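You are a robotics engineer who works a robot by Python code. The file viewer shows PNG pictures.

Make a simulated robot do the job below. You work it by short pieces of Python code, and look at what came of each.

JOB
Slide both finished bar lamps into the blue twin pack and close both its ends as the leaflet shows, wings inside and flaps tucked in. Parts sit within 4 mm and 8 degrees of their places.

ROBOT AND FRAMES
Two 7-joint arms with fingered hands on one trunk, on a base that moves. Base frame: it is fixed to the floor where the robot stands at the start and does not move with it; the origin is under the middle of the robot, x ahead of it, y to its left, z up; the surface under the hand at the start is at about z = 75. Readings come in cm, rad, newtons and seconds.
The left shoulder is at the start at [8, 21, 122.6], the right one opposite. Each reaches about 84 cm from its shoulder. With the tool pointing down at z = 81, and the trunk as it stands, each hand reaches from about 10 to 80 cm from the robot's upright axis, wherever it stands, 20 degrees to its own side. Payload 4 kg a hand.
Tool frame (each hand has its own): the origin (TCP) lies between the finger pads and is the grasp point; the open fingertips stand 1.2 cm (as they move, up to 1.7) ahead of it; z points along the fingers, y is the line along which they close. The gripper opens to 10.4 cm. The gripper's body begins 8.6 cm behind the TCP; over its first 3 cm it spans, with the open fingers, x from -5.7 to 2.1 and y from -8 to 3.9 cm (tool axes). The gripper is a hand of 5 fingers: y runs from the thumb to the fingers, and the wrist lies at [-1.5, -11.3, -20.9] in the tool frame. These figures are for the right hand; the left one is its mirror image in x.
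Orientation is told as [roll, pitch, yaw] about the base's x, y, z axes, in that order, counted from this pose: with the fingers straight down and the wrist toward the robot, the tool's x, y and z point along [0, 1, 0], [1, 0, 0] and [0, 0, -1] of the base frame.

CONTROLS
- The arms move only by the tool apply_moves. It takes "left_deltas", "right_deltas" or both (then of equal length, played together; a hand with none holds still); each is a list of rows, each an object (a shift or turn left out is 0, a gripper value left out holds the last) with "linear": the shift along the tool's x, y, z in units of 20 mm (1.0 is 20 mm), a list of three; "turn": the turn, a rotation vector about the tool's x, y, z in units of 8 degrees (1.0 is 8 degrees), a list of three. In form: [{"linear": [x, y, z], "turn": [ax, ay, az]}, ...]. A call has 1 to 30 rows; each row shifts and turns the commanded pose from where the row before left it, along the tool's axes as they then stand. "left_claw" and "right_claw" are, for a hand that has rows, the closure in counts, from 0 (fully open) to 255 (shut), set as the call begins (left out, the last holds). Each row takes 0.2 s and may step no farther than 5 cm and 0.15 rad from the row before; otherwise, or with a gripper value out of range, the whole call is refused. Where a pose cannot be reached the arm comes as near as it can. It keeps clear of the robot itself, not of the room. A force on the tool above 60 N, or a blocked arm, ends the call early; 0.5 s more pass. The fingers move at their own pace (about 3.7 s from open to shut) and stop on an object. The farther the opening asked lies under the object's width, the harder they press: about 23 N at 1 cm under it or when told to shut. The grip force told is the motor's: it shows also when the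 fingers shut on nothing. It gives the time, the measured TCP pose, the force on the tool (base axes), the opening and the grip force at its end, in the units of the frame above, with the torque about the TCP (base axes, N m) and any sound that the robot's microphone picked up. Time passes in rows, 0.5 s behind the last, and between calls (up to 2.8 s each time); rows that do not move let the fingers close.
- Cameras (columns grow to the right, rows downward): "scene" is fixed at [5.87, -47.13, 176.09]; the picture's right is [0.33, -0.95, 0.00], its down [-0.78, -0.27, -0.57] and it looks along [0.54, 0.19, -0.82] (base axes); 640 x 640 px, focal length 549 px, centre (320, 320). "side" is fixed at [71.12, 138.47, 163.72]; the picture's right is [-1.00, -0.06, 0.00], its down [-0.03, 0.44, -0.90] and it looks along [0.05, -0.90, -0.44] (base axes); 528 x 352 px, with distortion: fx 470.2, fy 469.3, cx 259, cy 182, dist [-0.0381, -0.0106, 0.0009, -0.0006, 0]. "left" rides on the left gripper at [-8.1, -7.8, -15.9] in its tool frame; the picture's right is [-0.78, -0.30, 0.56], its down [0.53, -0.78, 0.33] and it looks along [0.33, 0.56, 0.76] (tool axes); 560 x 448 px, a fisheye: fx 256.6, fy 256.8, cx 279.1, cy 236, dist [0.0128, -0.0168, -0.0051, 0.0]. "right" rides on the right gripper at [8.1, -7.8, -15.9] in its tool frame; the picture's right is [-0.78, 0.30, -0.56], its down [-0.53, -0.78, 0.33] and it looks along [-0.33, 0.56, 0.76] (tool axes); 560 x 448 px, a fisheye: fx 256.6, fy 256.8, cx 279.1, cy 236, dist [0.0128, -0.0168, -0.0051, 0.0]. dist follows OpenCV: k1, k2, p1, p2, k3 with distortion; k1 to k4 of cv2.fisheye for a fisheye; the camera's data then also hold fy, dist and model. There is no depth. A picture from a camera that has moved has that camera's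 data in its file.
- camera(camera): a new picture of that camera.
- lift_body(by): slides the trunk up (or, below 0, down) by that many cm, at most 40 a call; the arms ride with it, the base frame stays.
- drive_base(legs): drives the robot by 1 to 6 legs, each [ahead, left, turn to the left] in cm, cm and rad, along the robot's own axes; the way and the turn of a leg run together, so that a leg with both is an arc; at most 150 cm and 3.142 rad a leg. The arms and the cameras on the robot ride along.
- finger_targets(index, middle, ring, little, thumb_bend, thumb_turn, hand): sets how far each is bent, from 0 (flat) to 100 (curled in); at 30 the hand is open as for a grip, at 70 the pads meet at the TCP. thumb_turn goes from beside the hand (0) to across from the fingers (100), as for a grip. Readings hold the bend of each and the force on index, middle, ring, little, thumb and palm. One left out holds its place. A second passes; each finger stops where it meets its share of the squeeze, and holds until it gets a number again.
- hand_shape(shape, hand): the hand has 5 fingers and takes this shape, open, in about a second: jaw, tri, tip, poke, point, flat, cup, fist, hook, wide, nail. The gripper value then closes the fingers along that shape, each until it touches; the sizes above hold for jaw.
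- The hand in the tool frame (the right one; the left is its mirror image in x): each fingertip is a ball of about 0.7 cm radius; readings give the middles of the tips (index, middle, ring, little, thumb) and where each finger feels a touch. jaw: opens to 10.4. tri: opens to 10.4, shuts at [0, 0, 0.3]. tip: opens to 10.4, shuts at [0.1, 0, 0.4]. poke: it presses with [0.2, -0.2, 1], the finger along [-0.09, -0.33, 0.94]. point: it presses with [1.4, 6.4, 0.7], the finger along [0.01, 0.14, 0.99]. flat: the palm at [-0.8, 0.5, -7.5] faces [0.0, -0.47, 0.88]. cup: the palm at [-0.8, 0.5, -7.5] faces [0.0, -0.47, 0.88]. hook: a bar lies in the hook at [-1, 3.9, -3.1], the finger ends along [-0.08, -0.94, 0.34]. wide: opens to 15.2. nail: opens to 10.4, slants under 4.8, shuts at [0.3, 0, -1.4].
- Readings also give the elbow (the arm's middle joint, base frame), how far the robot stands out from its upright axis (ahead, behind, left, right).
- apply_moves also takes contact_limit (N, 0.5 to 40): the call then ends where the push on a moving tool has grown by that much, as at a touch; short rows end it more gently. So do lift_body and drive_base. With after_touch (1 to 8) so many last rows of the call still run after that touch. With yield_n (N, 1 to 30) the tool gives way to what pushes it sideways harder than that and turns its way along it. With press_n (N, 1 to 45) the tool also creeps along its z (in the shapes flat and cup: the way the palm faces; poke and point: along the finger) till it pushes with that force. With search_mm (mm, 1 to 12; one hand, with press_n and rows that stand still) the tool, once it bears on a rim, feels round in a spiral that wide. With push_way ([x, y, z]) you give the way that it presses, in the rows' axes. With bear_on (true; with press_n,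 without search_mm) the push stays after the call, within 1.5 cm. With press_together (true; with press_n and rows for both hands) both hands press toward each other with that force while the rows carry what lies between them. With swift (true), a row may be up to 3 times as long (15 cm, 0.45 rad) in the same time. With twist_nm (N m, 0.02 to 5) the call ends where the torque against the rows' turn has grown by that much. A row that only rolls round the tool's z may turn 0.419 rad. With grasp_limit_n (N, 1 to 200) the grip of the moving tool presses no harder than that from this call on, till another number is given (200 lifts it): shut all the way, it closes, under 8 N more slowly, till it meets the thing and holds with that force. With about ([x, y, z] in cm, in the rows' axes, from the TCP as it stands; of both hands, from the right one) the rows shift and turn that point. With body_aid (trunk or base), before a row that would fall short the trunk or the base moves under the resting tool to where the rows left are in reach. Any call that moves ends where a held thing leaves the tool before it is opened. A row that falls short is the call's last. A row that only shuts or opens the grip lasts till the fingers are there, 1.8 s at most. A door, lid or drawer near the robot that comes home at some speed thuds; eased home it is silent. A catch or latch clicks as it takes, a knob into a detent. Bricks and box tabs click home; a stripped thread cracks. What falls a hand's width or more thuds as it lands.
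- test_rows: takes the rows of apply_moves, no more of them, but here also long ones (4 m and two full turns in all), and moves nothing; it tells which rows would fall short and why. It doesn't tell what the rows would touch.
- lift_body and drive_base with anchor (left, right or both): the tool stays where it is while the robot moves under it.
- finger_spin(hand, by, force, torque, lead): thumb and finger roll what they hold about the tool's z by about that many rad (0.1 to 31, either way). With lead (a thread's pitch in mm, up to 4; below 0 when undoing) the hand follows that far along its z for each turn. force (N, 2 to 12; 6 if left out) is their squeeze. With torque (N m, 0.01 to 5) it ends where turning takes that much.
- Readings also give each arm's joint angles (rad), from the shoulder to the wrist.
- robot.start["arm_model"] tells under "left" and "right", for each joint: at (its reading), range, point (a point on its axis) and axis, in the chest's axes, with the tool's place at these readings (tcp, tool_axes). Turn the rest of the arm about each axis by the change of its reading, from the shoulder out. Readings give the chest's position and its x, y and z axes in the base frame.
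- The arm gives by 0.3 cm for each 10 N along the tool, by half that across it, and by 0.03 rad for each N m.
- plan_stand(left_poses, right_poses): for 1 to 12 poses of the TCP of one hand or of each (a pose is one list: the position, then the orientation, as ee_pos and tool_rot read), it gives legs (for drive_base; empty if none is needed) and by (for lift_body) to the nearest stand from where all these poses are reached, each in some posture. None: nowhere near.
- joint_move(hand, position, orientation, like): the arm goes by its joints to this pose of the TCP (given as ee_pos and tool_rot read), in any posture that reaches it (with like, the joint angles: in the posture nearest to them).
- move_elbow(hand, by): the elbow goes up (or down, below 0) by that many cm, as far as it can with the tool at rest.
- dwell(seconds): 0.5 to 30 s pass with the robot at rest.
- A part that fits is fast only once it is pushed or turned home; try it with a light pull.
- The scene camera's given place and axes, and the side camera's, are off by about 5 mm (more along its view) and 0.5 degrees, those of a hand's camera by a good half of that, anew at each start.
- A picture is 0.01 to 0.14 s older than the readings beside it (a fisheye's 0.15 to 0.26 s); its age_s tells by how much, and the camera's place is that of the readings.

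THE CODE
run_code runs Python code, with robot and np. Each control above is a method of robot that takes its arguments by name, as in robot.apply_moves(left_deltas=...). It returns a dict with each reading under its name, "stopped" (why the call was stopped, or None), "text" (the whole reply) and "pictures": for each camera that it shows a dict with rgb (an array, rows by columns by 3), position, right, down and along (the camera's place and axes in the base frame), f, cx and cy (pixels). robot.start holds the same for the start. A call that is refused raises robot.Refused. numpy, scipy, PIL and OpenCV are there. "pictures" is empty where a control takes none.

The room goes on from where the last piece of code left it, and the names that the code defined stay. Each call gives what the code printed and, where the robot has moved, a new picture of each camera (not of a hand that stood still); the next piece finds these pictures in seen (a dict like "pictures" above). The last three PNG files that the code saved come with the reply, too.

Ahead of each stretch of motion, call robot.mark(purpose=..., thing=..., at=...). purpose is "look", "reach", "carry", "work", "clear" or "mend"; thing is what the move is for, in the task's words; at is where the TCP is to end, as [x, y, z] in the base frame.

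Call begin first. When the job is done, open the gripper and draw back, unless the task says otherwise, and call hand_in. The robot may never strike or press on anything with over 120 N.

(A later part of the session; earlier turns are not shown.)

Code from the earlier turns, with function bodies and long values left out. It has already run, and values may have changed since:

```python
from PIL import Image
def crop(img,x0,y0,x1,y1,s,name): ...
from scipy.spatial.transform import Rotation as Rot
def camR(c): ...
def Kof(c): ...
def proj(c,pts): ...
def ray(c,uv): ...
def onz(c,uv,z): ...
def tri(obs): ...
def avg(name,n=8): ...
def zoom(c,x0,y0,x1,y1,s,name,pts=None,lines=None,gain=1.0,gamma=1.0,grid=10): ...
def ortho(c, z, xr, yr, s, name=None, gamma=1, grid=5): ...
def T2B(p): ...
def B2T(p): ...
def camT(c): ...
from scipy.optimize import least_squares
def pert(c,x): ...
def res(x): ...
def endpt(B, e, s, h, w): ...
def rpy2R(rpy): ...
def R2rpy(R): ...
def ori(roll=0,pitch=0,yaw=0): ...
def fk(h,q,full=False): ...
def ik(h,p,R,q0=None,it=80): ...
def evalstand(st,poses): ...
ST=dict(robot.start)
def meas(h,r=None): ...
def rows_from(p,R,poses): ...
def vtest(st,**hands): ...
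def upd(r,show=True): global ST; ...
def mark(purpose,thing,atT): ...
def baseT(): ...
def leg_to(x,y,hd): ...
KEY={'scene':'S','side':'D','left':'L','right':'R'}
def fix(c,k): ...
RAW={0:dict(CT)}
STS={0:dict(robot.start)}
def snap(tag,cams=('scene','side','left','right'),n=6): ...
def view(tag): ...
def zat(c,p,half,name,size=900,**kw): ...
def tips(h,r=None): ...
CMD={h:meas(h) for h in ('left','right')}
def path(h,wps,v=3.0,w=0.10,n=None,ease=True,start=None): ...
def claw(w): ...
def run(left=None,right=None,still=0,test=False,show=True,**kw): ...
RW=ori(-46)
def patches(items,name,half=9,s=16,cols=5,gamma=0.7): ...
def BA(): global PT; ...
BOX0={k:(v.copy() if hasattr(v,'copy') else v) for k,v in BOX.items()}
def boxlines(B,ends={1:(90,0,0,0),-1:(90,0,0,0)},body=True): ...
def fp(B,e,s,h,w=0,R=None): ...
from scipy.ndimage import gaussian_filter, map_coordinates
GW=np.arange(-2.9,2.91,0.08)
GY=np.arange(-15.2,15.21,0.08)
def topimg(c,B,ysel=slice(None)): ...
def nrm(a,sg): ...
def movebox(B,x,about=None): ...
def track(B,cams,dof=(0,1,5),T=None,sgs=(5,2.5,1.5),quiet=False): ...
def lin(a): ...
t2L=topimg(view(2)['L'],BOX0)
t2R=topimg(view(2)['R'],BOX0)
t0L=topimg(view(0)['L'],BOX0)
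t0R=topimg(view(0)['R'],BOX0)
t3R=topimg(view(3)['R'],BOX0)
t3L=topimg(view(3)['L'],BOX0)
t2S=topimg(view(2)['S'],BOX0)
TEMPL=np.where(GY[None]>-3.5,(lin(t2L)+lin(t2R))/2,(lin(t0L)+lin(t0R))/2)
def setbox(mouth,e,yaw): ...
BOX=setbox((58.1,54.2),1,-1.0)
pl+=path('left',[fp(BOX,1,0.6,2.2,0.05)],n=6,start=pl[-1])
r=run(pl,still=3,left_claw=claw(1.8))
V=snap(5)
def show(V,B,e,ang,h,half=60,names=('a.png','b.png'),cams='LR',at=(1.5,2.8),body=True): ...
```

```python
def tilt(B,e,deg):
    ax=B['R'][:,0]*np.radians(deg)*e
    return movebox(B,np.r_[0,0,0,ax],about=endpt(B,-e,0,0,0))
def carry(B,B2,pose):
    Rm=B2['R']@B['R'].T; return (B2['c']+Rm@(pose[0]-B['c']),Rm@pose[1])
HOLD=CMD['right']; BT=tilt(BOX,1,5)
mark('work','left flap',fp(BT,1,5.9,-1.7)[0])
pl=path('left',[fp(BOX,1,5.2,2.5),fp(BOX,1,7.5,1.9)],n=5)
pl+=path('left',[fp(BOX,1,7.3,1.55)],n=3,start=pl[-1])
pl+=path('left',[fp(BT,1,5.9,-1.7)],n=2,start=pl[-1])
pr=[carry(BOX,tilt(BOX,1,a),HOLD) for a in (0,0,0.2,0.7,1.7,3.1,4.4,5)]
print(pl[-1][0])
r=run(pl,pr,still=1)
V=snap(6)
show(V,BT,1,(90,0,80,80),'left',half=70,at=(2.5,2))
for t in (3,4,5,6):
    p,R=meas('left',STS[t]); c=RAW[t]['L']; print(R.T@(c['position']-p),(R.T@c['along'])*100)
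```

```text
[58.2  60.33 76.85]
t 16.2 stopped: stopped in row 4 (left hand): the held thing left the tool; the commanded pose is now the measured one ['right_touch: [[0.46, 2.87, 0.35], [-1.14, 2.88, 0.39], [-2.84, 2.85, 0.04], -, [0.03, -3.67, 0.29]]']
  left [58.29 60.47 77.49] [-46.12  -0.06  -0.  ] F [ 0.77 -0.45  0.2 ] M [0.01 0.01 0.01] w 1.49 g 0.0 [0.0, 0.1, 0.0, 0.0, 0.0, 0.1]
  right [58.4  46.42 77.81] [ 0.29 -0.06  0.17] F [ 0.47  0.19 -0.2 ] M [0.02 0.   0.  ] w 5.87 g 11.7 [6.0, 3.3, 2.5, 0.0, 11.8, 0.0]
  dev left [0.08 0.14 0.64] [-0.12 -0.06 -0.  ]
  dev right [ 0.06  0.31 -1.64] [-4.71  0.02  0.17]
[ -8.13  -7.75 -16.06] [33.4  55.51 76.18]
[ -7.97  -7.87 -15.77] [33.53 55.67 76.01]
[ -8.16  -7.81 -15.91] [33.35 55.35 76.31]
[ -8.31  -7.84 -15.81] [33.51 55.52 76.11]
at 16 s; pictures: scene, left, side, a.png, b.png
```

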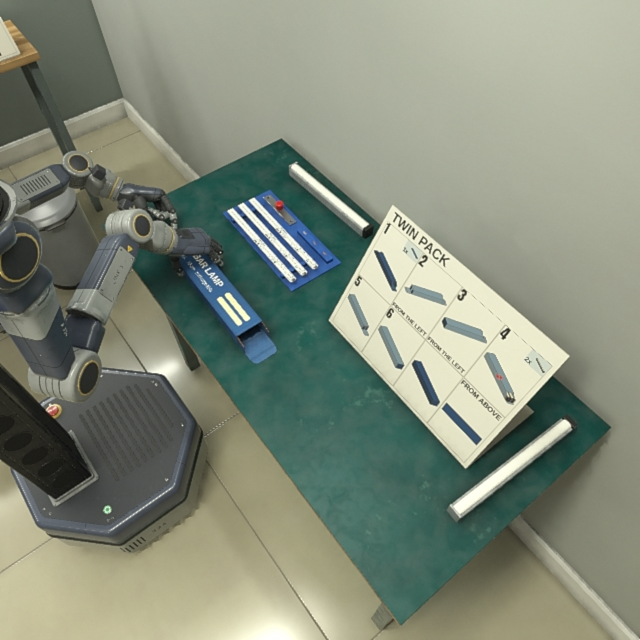

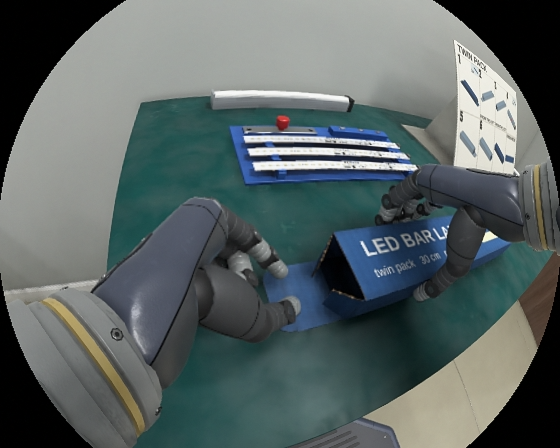

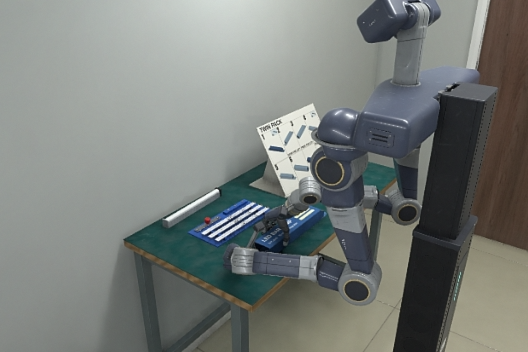

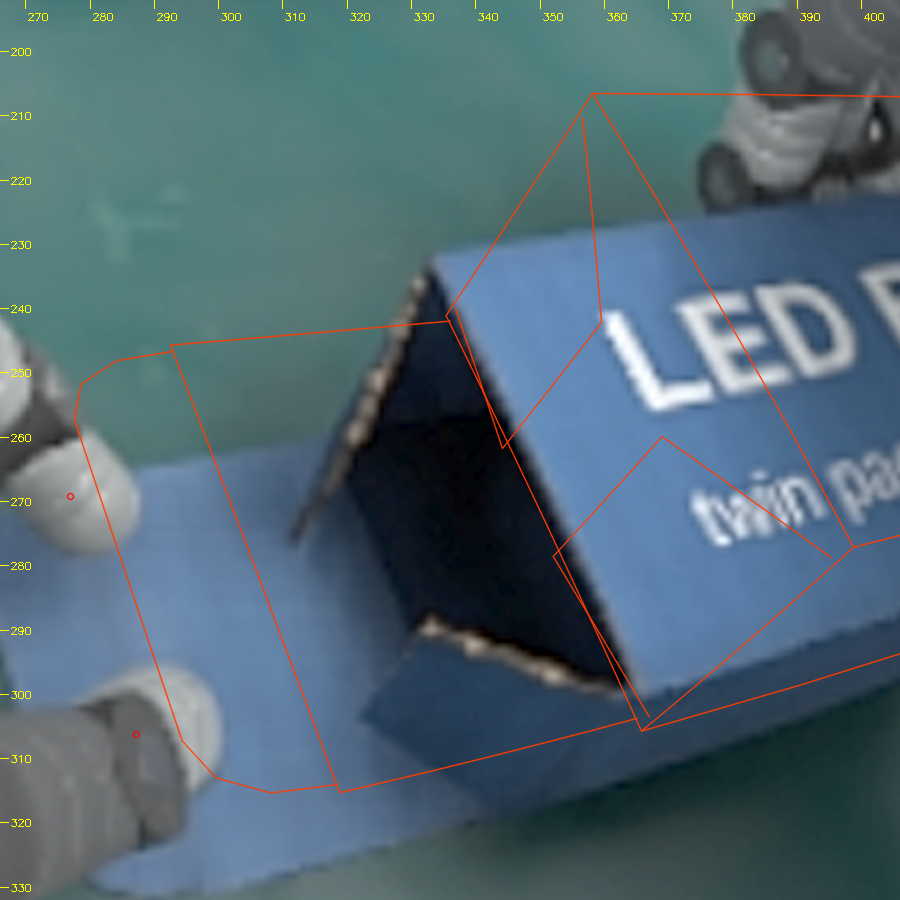

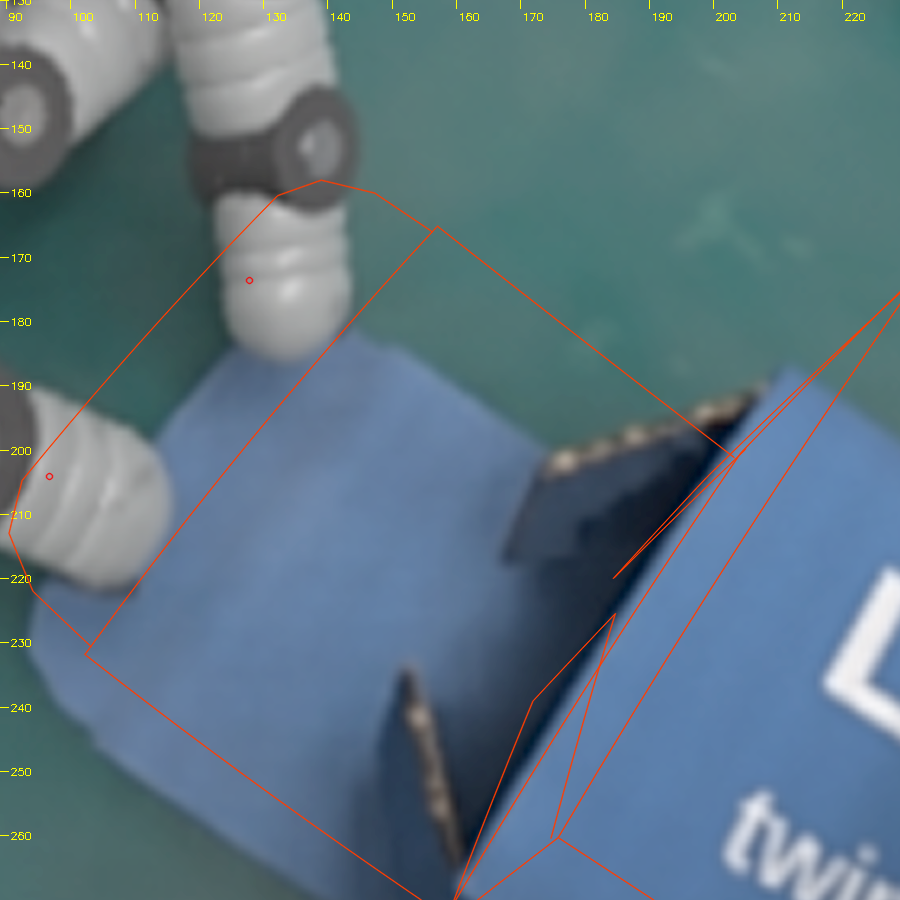

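```python
MOUNT={}
for h,k in (('left','L'),('right','R')):
    a=[];b=[]
    for t in (0,2,3,4,5):
        p,R=meas(h,STS[t]); c=RAW[t][k]; a.append(R.T@(c['position']-p)); b.append(R.T@camR(c).T)
    MOUNT[h]=(np.mean(a,0),Rot.from_matrix(np.array(b)).mean().as_matrix()); print(h,np.array(a))
def campose(h,tag):
    c=RAW[tag][KEY[h]]; R=Rot.from_matrix(camR(c).T@MOUNT[h][1].T).as_matrix(); return c['position']-R@MOUNT[h][0],R
print(campose('left',6)[0],campose('right',6)[0],campose('right',5)[0],campose('right',4)[0],campose('right',3)[0])
BL=track(BOX,[(V['L'],6.5,15.2)],T=t3L,dof=(0,1,2,5)); BR=track(BOX,[(V['R'],7.5,15.2)],T=t3R,dof=(0,1,2,5))
for nm,a,b in [('near top',(332.3,288.7),(152.2,233.3)),('far top',(321,260),(173.3,203)),('far bot',(311.3,276.5),(167.3,217.8))]:
    p,e=tri([(V['L'],a),(V['R'],b)]); q=BR['R'].T@(p-endpt(BR,1,0,0,0)); print(nm,'w,s,h',q,e)
zat(V['L'],endpt(BL,1,1,2,0),55,'a.png',gamma=0.5,lines=boxlines(BL,{1:(90,0,48,48)}))
zat(V['R'],endpt(BL,1,1,2,0),55,'b.png',gamma=0.5,lines=boxlines(BR,{1:(90,0,48,48)}))
zat(V['L'],endpt(BL,1,1,1.5,-2.5),28,'c.png',gamma=0.6,gain=1.5)
```

```text
left [[ -8.31  -8.1  -15.79]
 [ -8.14  -7.85 -15.93]
 [ -8.13  -7.75 -16.06]
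 [ -7.97  -7.87 -15.77]
 [ -8.16  -7.81 -15.91]]
right [[  8.15  -7.8  -16.17]
 [  8.23  -7.69 -15.84]
 [  8.33  -7.68 -15.87]
 [  8.33  -7.69 -15.87]
 [  8.33  -7.69 -15.87]]
[58.31 60.3  77.55] [58.36 46.28 77.64] [58.45 46.24 77.44] [58.46 46.25 77.44] [58.45 46.26 77.42]
rms 0.13 Lmouth [57.98 54.95 79.37] Rmouth [57.58 23.55 79.37] rot [ 0.    0.   -0.73]
rms 0.07 Lmouth [58.   54.17 79.71] Rmouth [57.61 22.78 79.71] rot [ 0.    0.   -0.72]
near top w,s,h [-0.72  1.69  1.7 ] [0.01, 0.01]
far top w,s,h [2.08 1.69 1.87] [0.01, 0.01]
far bot w,s,h [ 2.2   1.66 -1.17] [0.07, 0.07]
at 16 s; pictures: a.png, b.png, c.png
```

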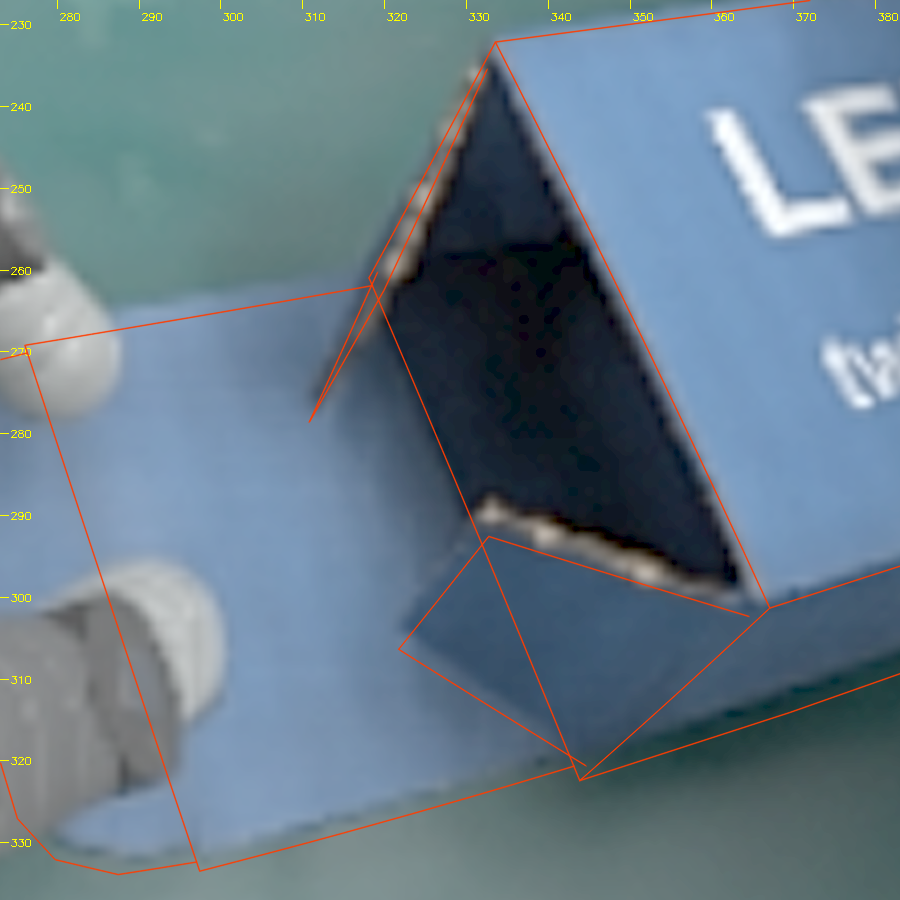

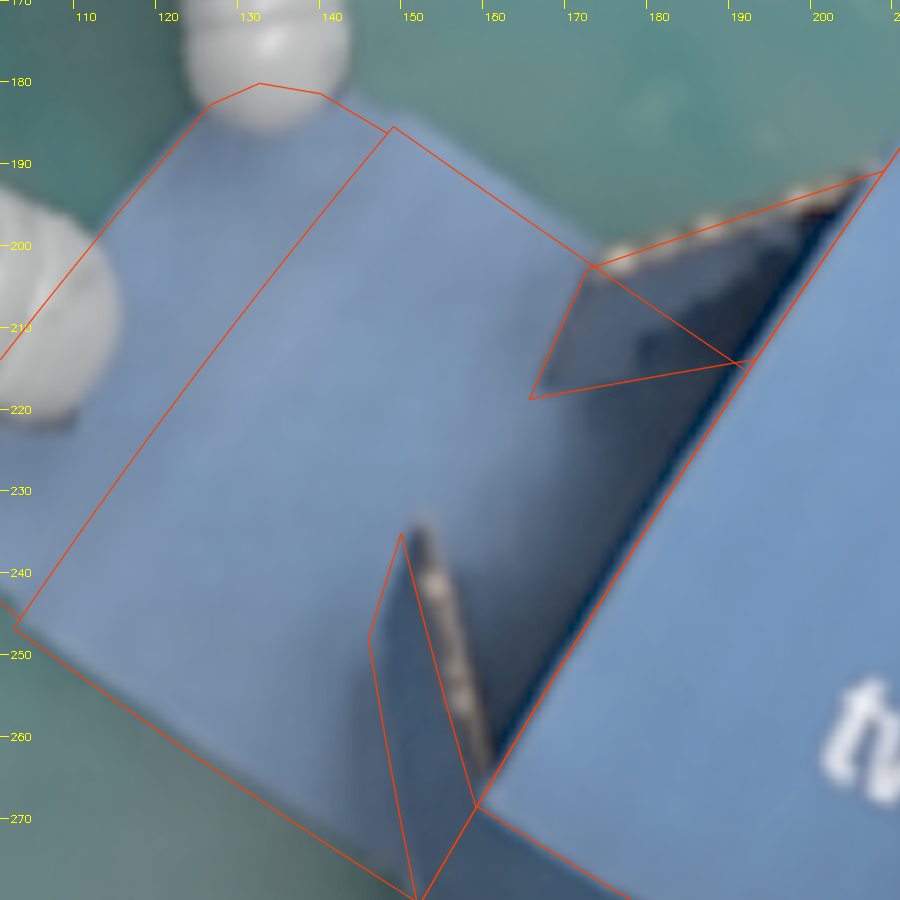

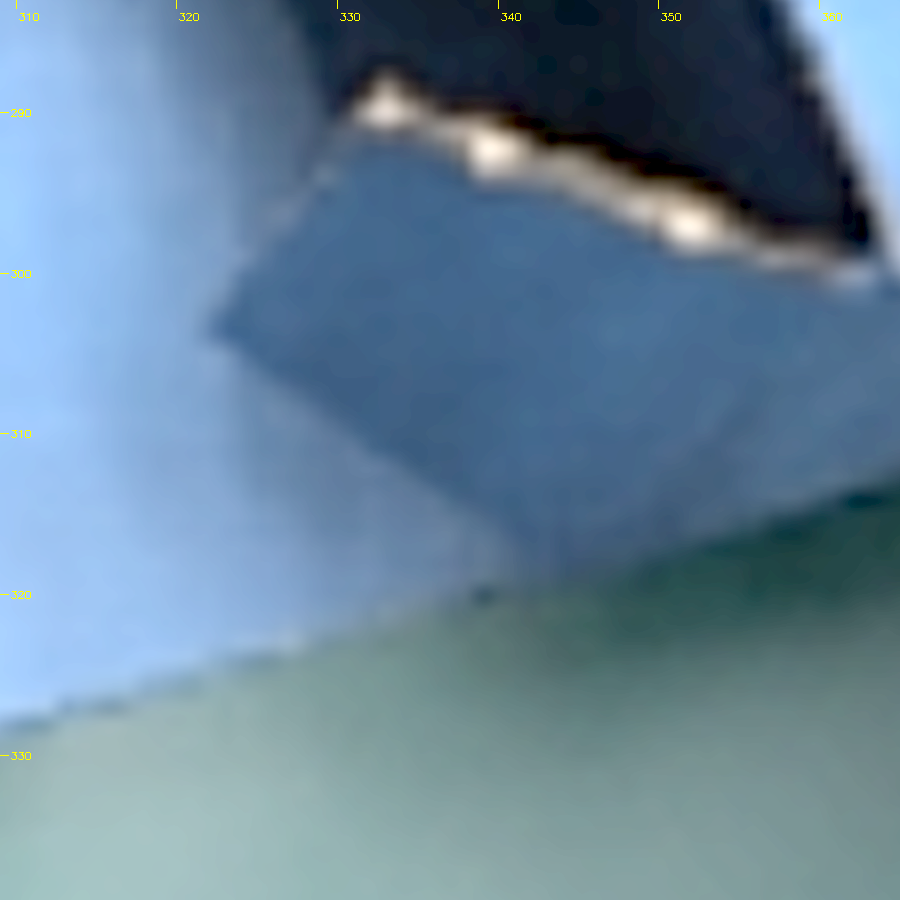

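```python
def sync(h,tag):
    a,b=meas(h,STS[tag]),campose(h,tag)
    CMD[h]=((a[0]+b[0])/2,Rot.from_matrix(np.array([a[1],b[1]])).mean().as_matrix()); return CMD[h]
HOLD=sync('right',5); sync('left',6); sync('right',6)
BOX=setbox((58.1,54.18),1,-1.0); BT=tilt(BOX,1,5)
pl=path('left',[fp(BOX,1,7.4,1.75),fp(BT,1,5.9,-1.7)],n=8)
pl=path('left',[fp(BOX,1,7.3,1.7)],n=3); pl+=path('left',[fp(BOX,1,7.1,1.55)],n=2,start=pl[-1]); pl+=path('left',[fp(BT,1,5.9,-1.7)],n=2,start=pl[-1])
pr=[carry(BOX,tilt(BOX,1,a),HOLD) for a in (0.8,1.7,3.1,4.4,5)]
r=run(pl,pr,still=2)
V=snap(7)
BL=track(BT,[(V['L'],6.5,15.2)],T=t3L,dof=(0,1,2,5)); BR=track(BT,[(V['R'],7.5,15.2)],T=t3R,dof=(0,1,2,5)); print(endpt(BT,1,0,4.48,0))
show(V,BT,1,(90,0,50,48),'left',half=75,at=(2.5,1.5))
```

```text
t 18.9 stopped: None ['right_touch: [[0.48, 2.92, 0.37], [-1.06, 2.82, 0.34], [-2.71, 2.78, 0.04], -, [-0.02, -3.67, 0.33]]']
  left [58.12 60.2  76.89] [-45.95  -0.11   0.11] F [0.22 0.39 0.1 ] M [-0.01 -0.03  0.03] w 1.52 g 0.0 [0.0, 0.0, 0.0, 0.0, 0.1, 0.0]
  right [58.57 45.83 79.46] [4.87 0.06 0.11] F [-0.08  0.31  0.3 ] M [0.   0.01 0.03] w 5.87 g 11.9 [6.0, 3.3, 2.5, 0.1, 11.8, 0.0]
  dev left [-0.09 -0.1   0.04] [ 0.05 -0.11  0.11]
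  dev right [ 0.12 -0.08 -0.04] [-0.02 -0.03 -0.07]
rms 0.18 Lmouth [57.71 53.77 82.27] Rmouth [57.61 22.49 79.54] rot [ 5.   -0.01 -0.18]
rms 0.10 Lmouth [58.09 53.44 82.11] Rmouth [57.87 22.16 79.37] rot [ 5.   -0.02 -0.41]
[58.09 53.67 82.22]
at 19 s; pictures: scene, right, left, side, a.png, b.png
```

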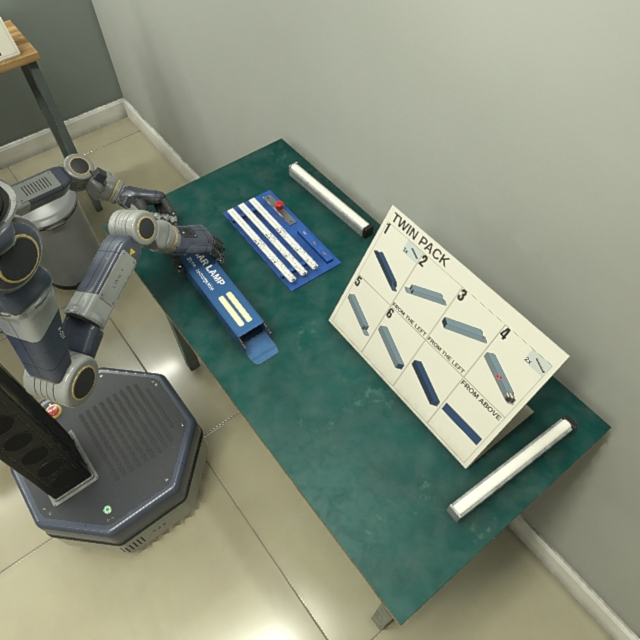

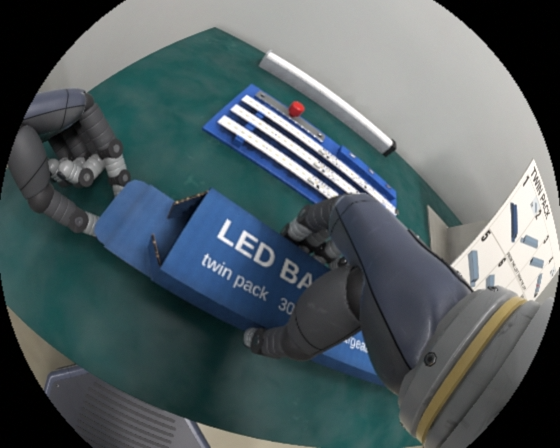

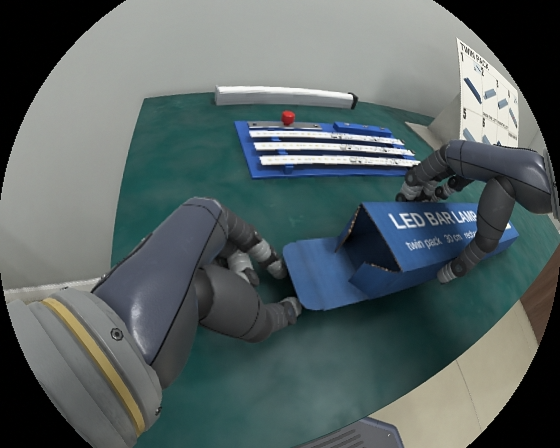

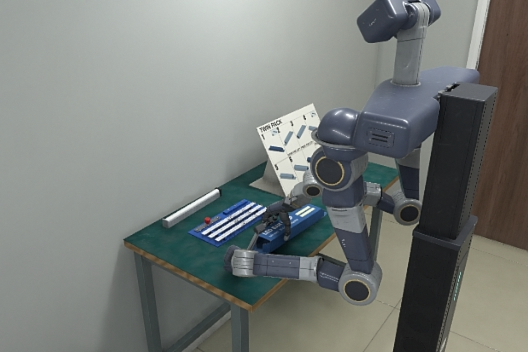

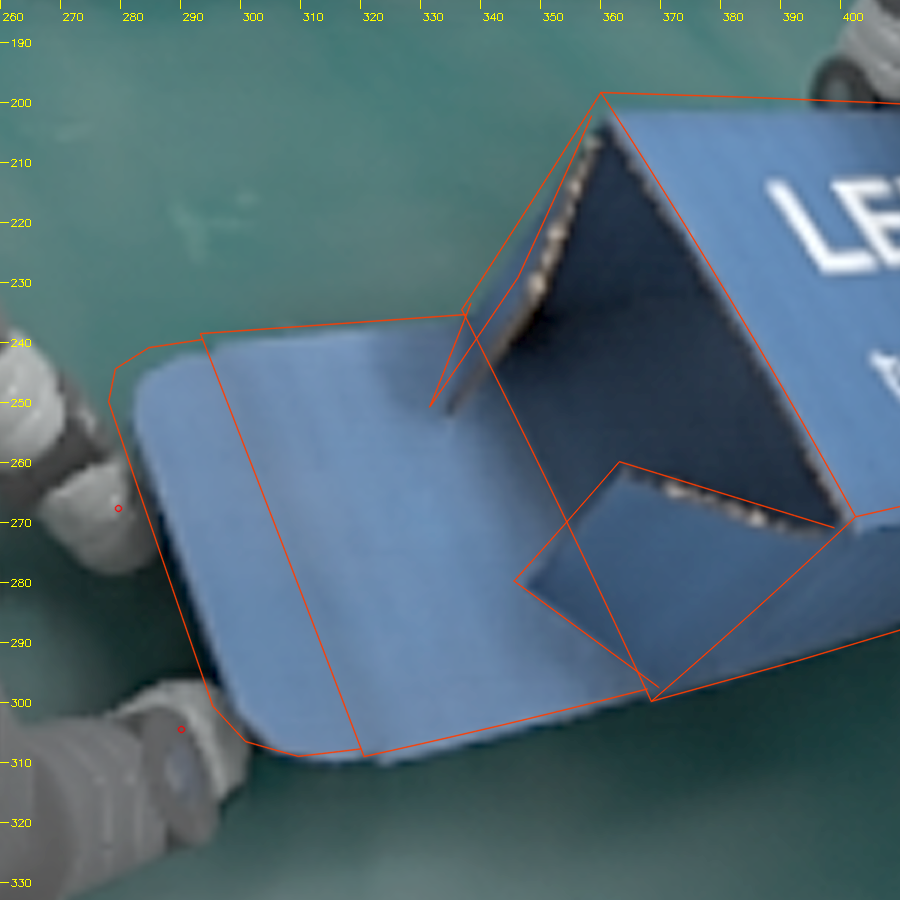

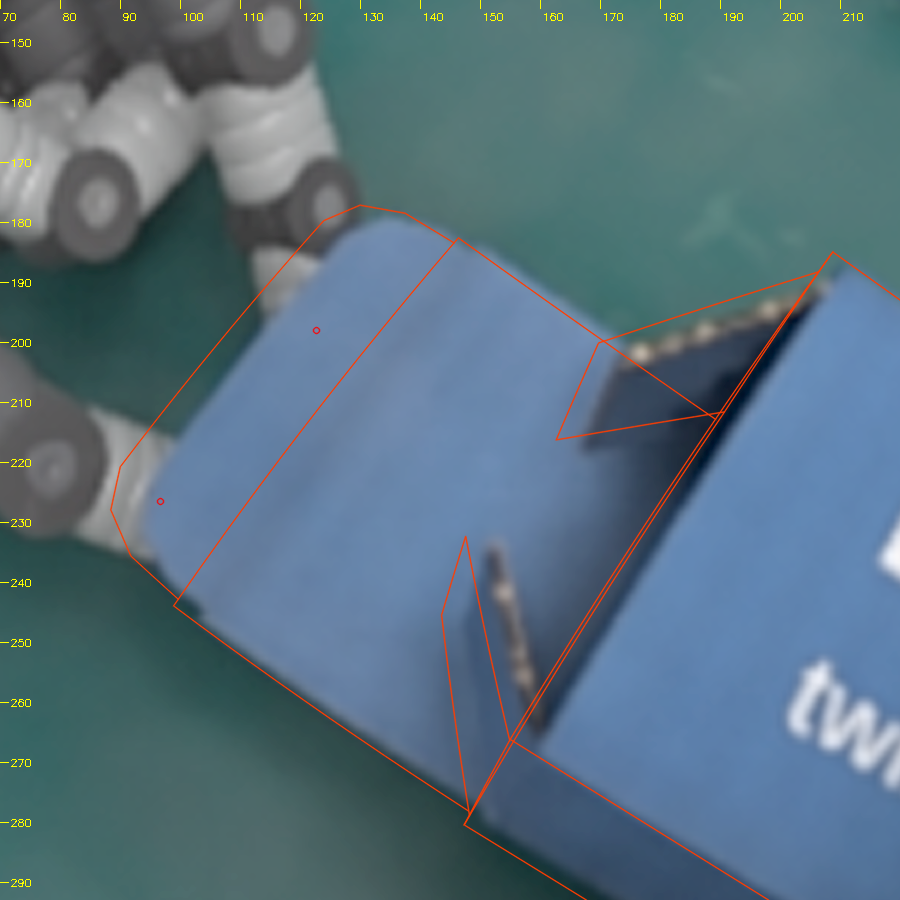

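```python
BT2=movebox(BT,np.array([-0.15,-0.2,-0.05,0,0,0]))
sync('left',7)
mark('work','left flap',fp(BT2,1,5.2,1.3)[0])
pl=path('left',[fp(BT2,1,5.5,-0.7),fp(BT2,1,5.2,1.3)],n=6)
r=run(pl,still=2)
print(ST['left_mean force'],ST.get('left_touch'),ST['left_fingertips'])
V=snap(8)
show(V,BT2,1,None,'left',half=75,at=(2.5,1.5))
```

```text
t 20.9 stopped: None ['left_touch: [[-0.59, 1.7, 0.4], -, -, -, [-0.66, -1.67, 0.33]]', 'right_touch: [[0.52, 3.0, 0.43], [-1.18, 2.82, 0.5], [-2.76, 2.77, -0.01], -, [-0.02, -3.57, 0.29]]']
  left [58.08 59.35 79.66] [-45.95  -0.11   0.11] F [ 0.01  1.08 -2.2 ] M [ 0.02 -0.03  0.02] w 1.69 g 0.0 [0.9, 0.0, 0.1, 0.0, 1.4, 0.0]
  right [58.56 45.78 79.59] [ 4.81 -0.06  0.05] F [-0.26 -1.61  2.8 ] M [ 0.05  0.05 -0.05] w 5.87 g 11.8 [6.4, 3.5, 2.0, 0.1, 11.9, 0.1]
  dev left [ 0.04  0.2  -0.07] [ 0.05 -0.11  0.11]
[0.8, 0.86, -1.89] [[-0.59, 1.7, 0.4], None, None, None, [-0.66, -1.67, 0.33]] [[-0.02, 1.67, 0.52], [0.9, -0.45, -4.7], [2.5, -0.66, -5.47], [3.63, -0.8, -6.15], [0.07, -1.61, 0.23]]
at 21 s; pictures: scene, left, side, a.png, b.png
```

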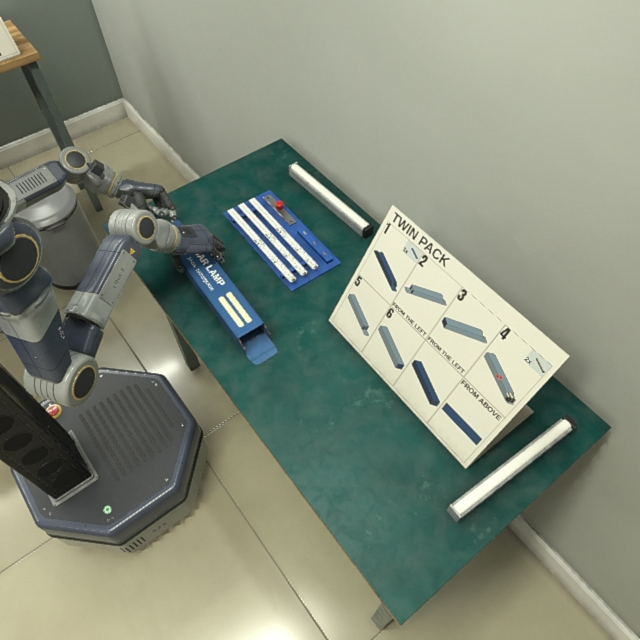

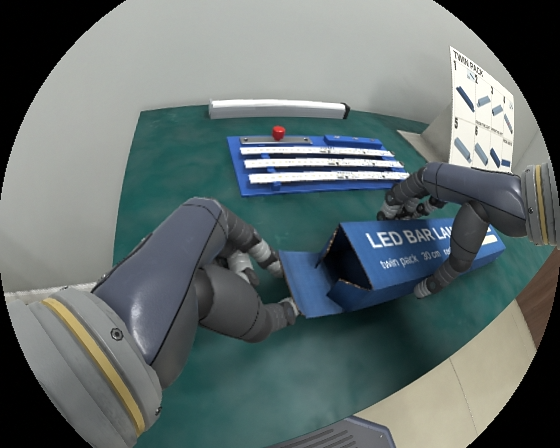

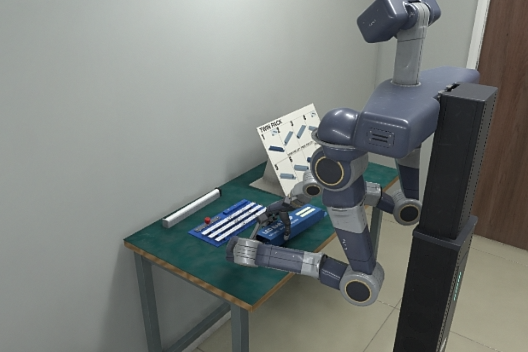

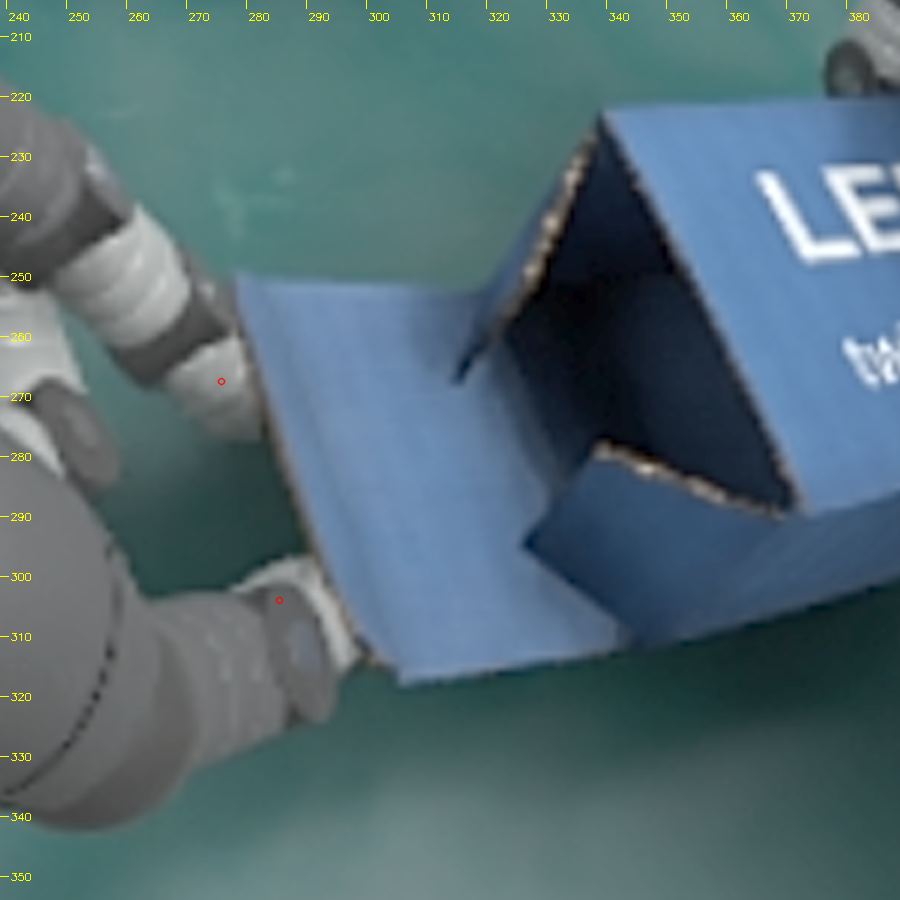

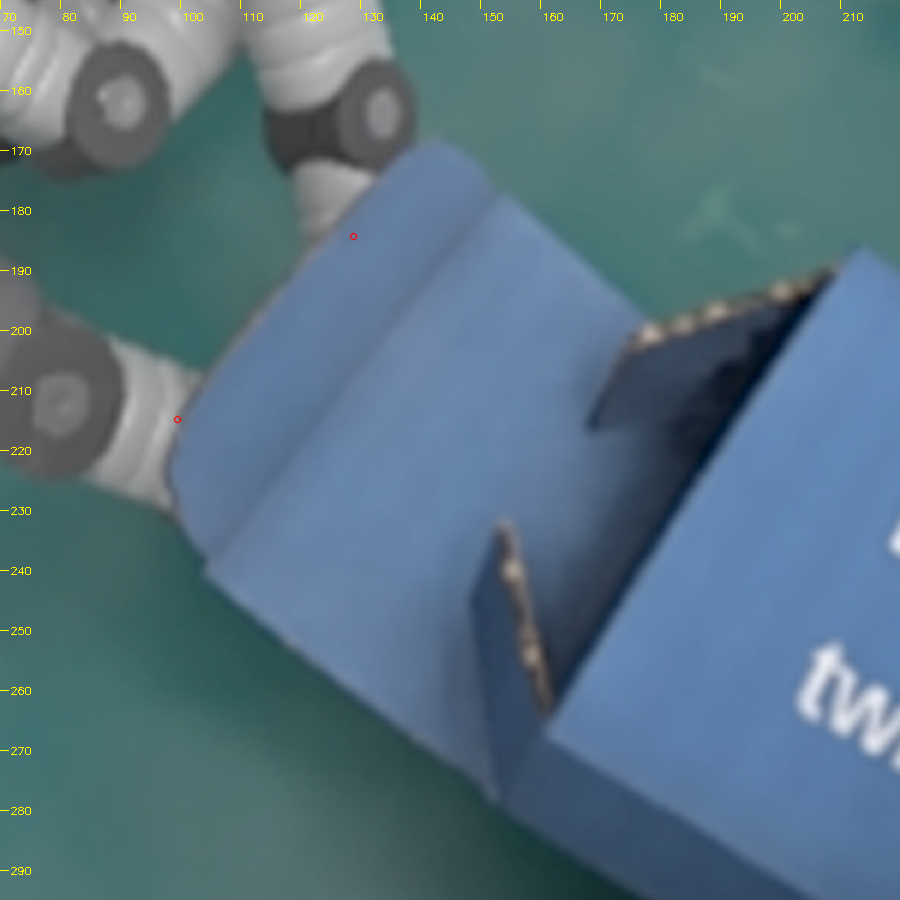

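```python
def rel(B,e,p):
    q=B['R'].T@(np.array(p)-endpt(B,e,0,0,0)); return np.array([e*q[1],q[2],q[0]])
def tipc(h,pose=None):
    p,R=pose or CMD[h]; return p+R@np.array([0.04*(1 if h=='left' else -1),0,0.35])
BL=track(BT2,[(V['L'],6.5,15.2)],T=t3L,dof=(0,1,2)); BR=track(BT2,[(V['R'],7.5,15.2)],T=t3R,dof=(0,1,2,3))
print(rel(BL,1,tipc('left',campose('left',8))),rel(BT2,1,tipc('left',sync('left',8))))
mark('work','tab of the left flap',fp(BT2,1,3.6,1.7)[0])
wp=[fp(BT2,1,4.28+1.42*np.cos(a),1.15+1.42*np.sin(a)) for a in np.radians([40,65,90])]+[fp(BT2,1,3.8,2.2),fp(BT2,1,3.55,1.6)]
r=run(path('left',wp,n=8),still=2)
print(ST['left_mean force'],ST.get('left_touch'),ST['left_fingertips'])
V=snap(9)
BL=track(BT2,[(V['L'],6.5,15.2)],T=t3L,dof=(0,1,2)); BR=track(BT2,[(V['R'],7.5,15.2)],T=t3R,dof=(0,1,2,3))
print(rel(BL,1,tipc('left',campose('left',9))))
def show2(V,BL,BR,e,ang,h,**kw):
    show(V,BL,e,ang,h,cams='L',names=('a.png',),**kw); show(V,BR,e,ang,h,cams='R',names=('b.png',),**kw)
show2(V,BL,BR,1,(85,150,52,52),'left',half=65,at=(2.5,1.5))
```

```text
rms 0.15 Lmouth [58.05 53.28 82.11] Rmouth [57.5  22.   79.37] rot [ 5.   -0.04 -1.  ]
rms 0.10 Lmouth [58.15 53.27 82.29] Rmouth [57.61 22.01 79.36] rot [ 5.35 -0.04 -1.  ]
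[ 5.46  1.23 -0.15] [ 5.33  1.2  -0.  ]
t 23.3 stopped: None ['right_touch: [[0.52, 2.94, 0.38], [-1.06, 2.9, 0.44], [-2.68, 2.83, -0.02], -, [-0.04, -3.69, 0.32]]']
  left [58.16 57.47 80.12] [-45.95  -0.11  -0.06] F [ 0.08 -0.31  0.3 ] M [-0.02  0.02  0.  ] w 1.8 g 0.1 [0.0, 0.0, 0.0, 0.0, 0.0, 0.0]
  right [58.48 45.79 79.39] [4.87 0.   0.17] F [-0.52  0.61 -0.3 ] M [-0.01 -0.04  0.01] w 5.87 g 11.5 [6.1, 3.7, 2.0, 0.0, 11.6, 0.1]
  dev left [ 0.15 -0.01  0.24] [ 0.05 -0.11 -0.06]
[-0.26, 0.11, 0.29] [[-0.59, 1.7, 0.4], None, None, None, [-0.66, -1.67, 0.33]] [[-0.02, 1.64, 0.38], [0.9, -0.45, -4.7], [2.5, -0.66, -5.47], [3.63, -0.8, -6.15], [0.01, -1.74, 0.21]]
rms 0.19 Lmouth [57.83 53.52 82.24] Rmouth [57.29 22.24 79.5 ] rot [ 5.   -0.04 -1.  ]
rms 0.11 Lmouth [58.05 53.34 81.92] Rmouth [57.51 22.   79.99] rot [ 3.53 -0.06 -1.  ]
[3.42 1.72 0.07]
at 23 s; pictures: scene, left, side, a.png, b.png
```

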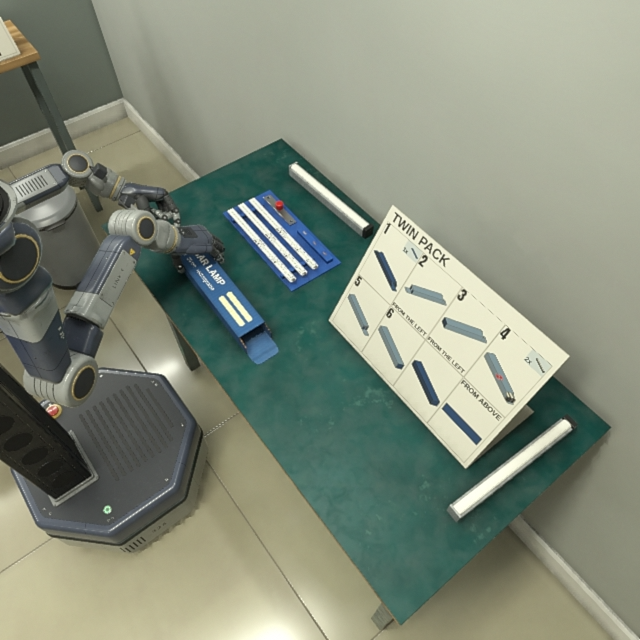

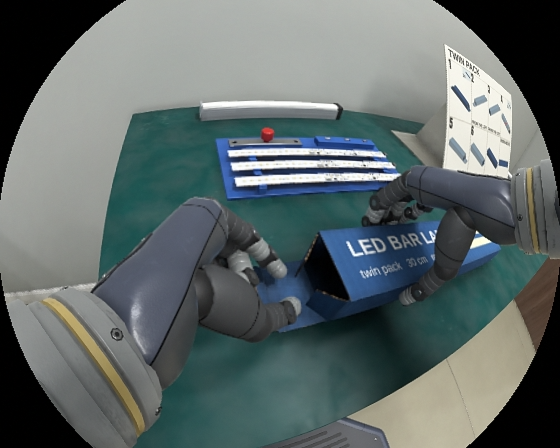

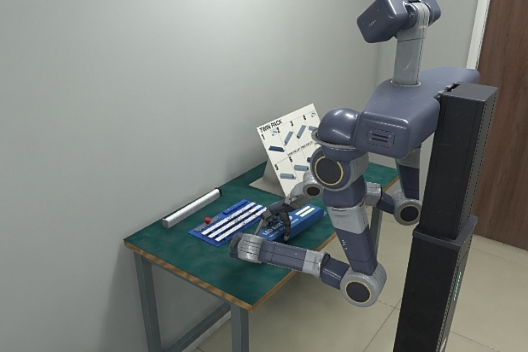

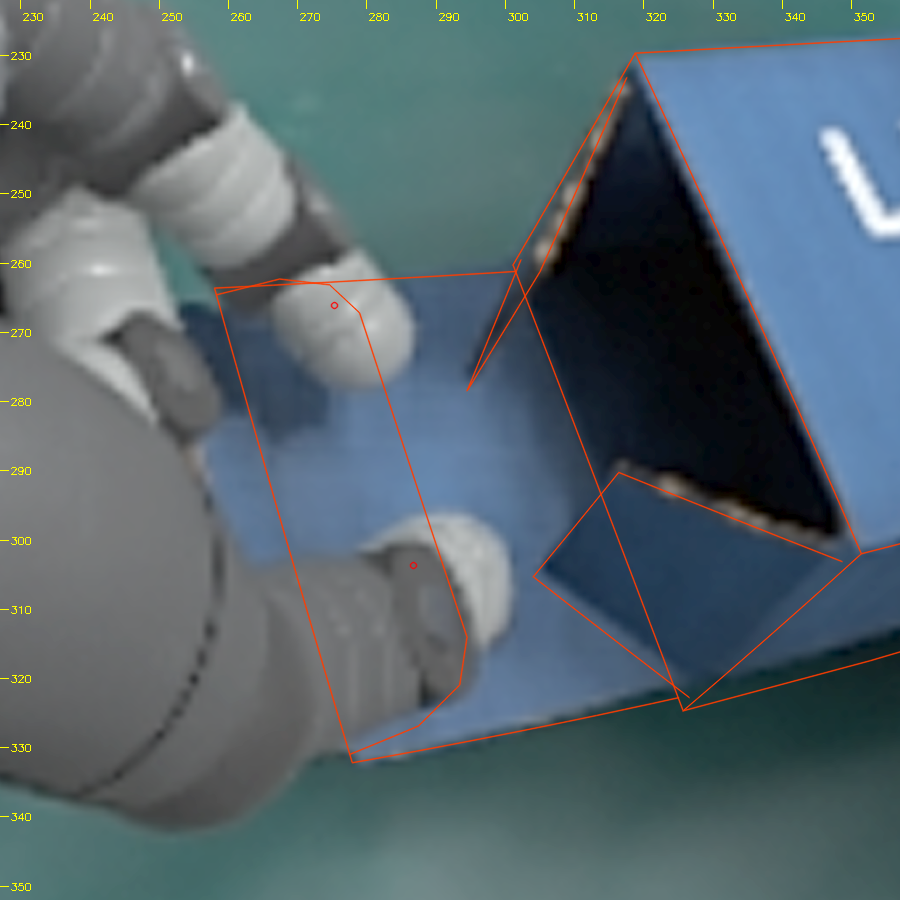

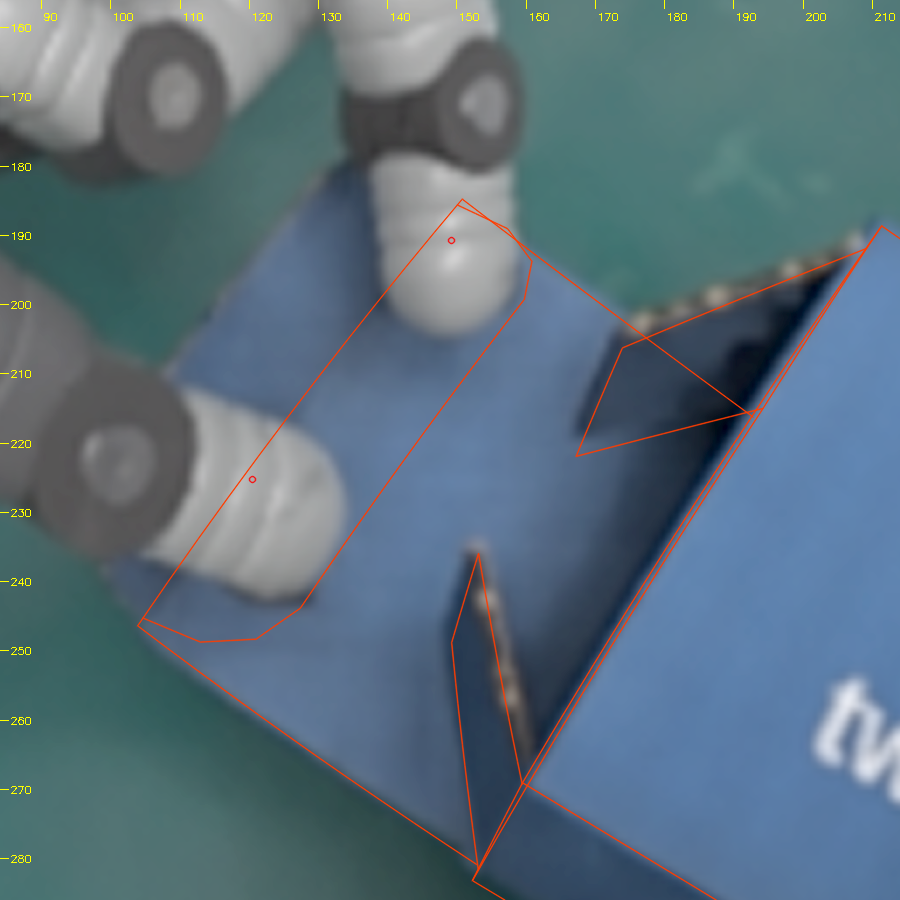

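```python
BR=track(BT2,[(V['R'],7.5,15.2)],T=t3R,dof=(0,1,2))
show(V,BR,1,(89,45,52,52),'left',half=55,at=(3.5,1),cams='R',names=('c.png',))
CMD['left']=campose('left',9); BW=BL
mark('work','left wings',fp(BW,1,-0.95,1.6)[0])
pl=path('left',[fp(BW,1,2.6,1.7,0.1)],n=2); pl+=path('left',[fp(BW,1,-0.95,1.6,0.12)],n=6,start=pl[-1])
r=run(pl,still=2,left_claw=claw(0.9))
print(ST['left_mean force'],r.get('left_touch'),ST['left_fingertips'])
V=snap(10)
BL=track(BT2,[(V['L'],6.5,15.2)],T=t3L,dof=(0,1,2)); BR=track(BT2,[(V['R'],7.5,15.2)],T=t3R,dof=(0,1,2))
print(rel(BL,1,tipc('left',campose('left',10))))
show2(V,BL,BR,1,(89,45,135,135),'left',half=65,at=(1.5,1.5))
```

```text
rms 0.14 Lmouth [57.99 53.35 82.14] Rmouth [57.45 22.07 79.41] rot [ 5.   -0.04 -1.  ]
t 25.6 stopped: None ['left_touch: [[-0.39, 2.01, 0.6], -, -, [4.6, 1.57, -3.83], [-0.3, -2.14, 0.53]]', 'right_touch: [[0.5, 2.97, 0.39], [-1.13, 2.72, 0.38], [-2.8, 2.72, 0.04], -, [-0.03, -3.6, 0.27]]']
  left [57.98 53.23 79.45] [-46.12  -0.11   0.05] F [0.42 0.28 1.  ] M [0.   0.   0.02] w 0.9 g 0.1 [0.3, 0.0, 0.1, 0.3, 0.4, 0.0]
  right [58.48 45.76 79.38] [4.76 0.   0.17] F [-0.01 -1.44 -0.6 ] M [-0.06 -0.03  0.03] w 5.87 g 12.3 [5.9, 3.4, 2.0, 0.1, 11.4, 0.0]
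  dev left [ 0.04  0.19 -0.11] [-0.12 -0.11  0.05]
[1.16, 1.37, -0.03] [[-0.39, 2.01, 0.6], None, None, [4.6, 1.57, -3.83], [-0.3, -2.14, 0.53]] [[-0.15, 1.23, 0.43], [0.9, -0.45, -4.7], [2.5, -0.66, -5.47], [3.63, -0.8, -6.15], [0.02, -1.2, 0.34]]
rms 0.21 Lmouth [57.86 53.48 82.16] Rmouth [57.32 22.21 79.43] rot [ 5.   -0.04 -1.  ]
rms 0.14 Lmouth [57.99 53.37 82.12] Rmouth [57.45 22.09 79.38] rot [ 5.   -0.04 -1.  ]
[-0.95  1.67  0.11]
at 26 s; pictures: scene, left, side, c.png, a.png, b.png
```

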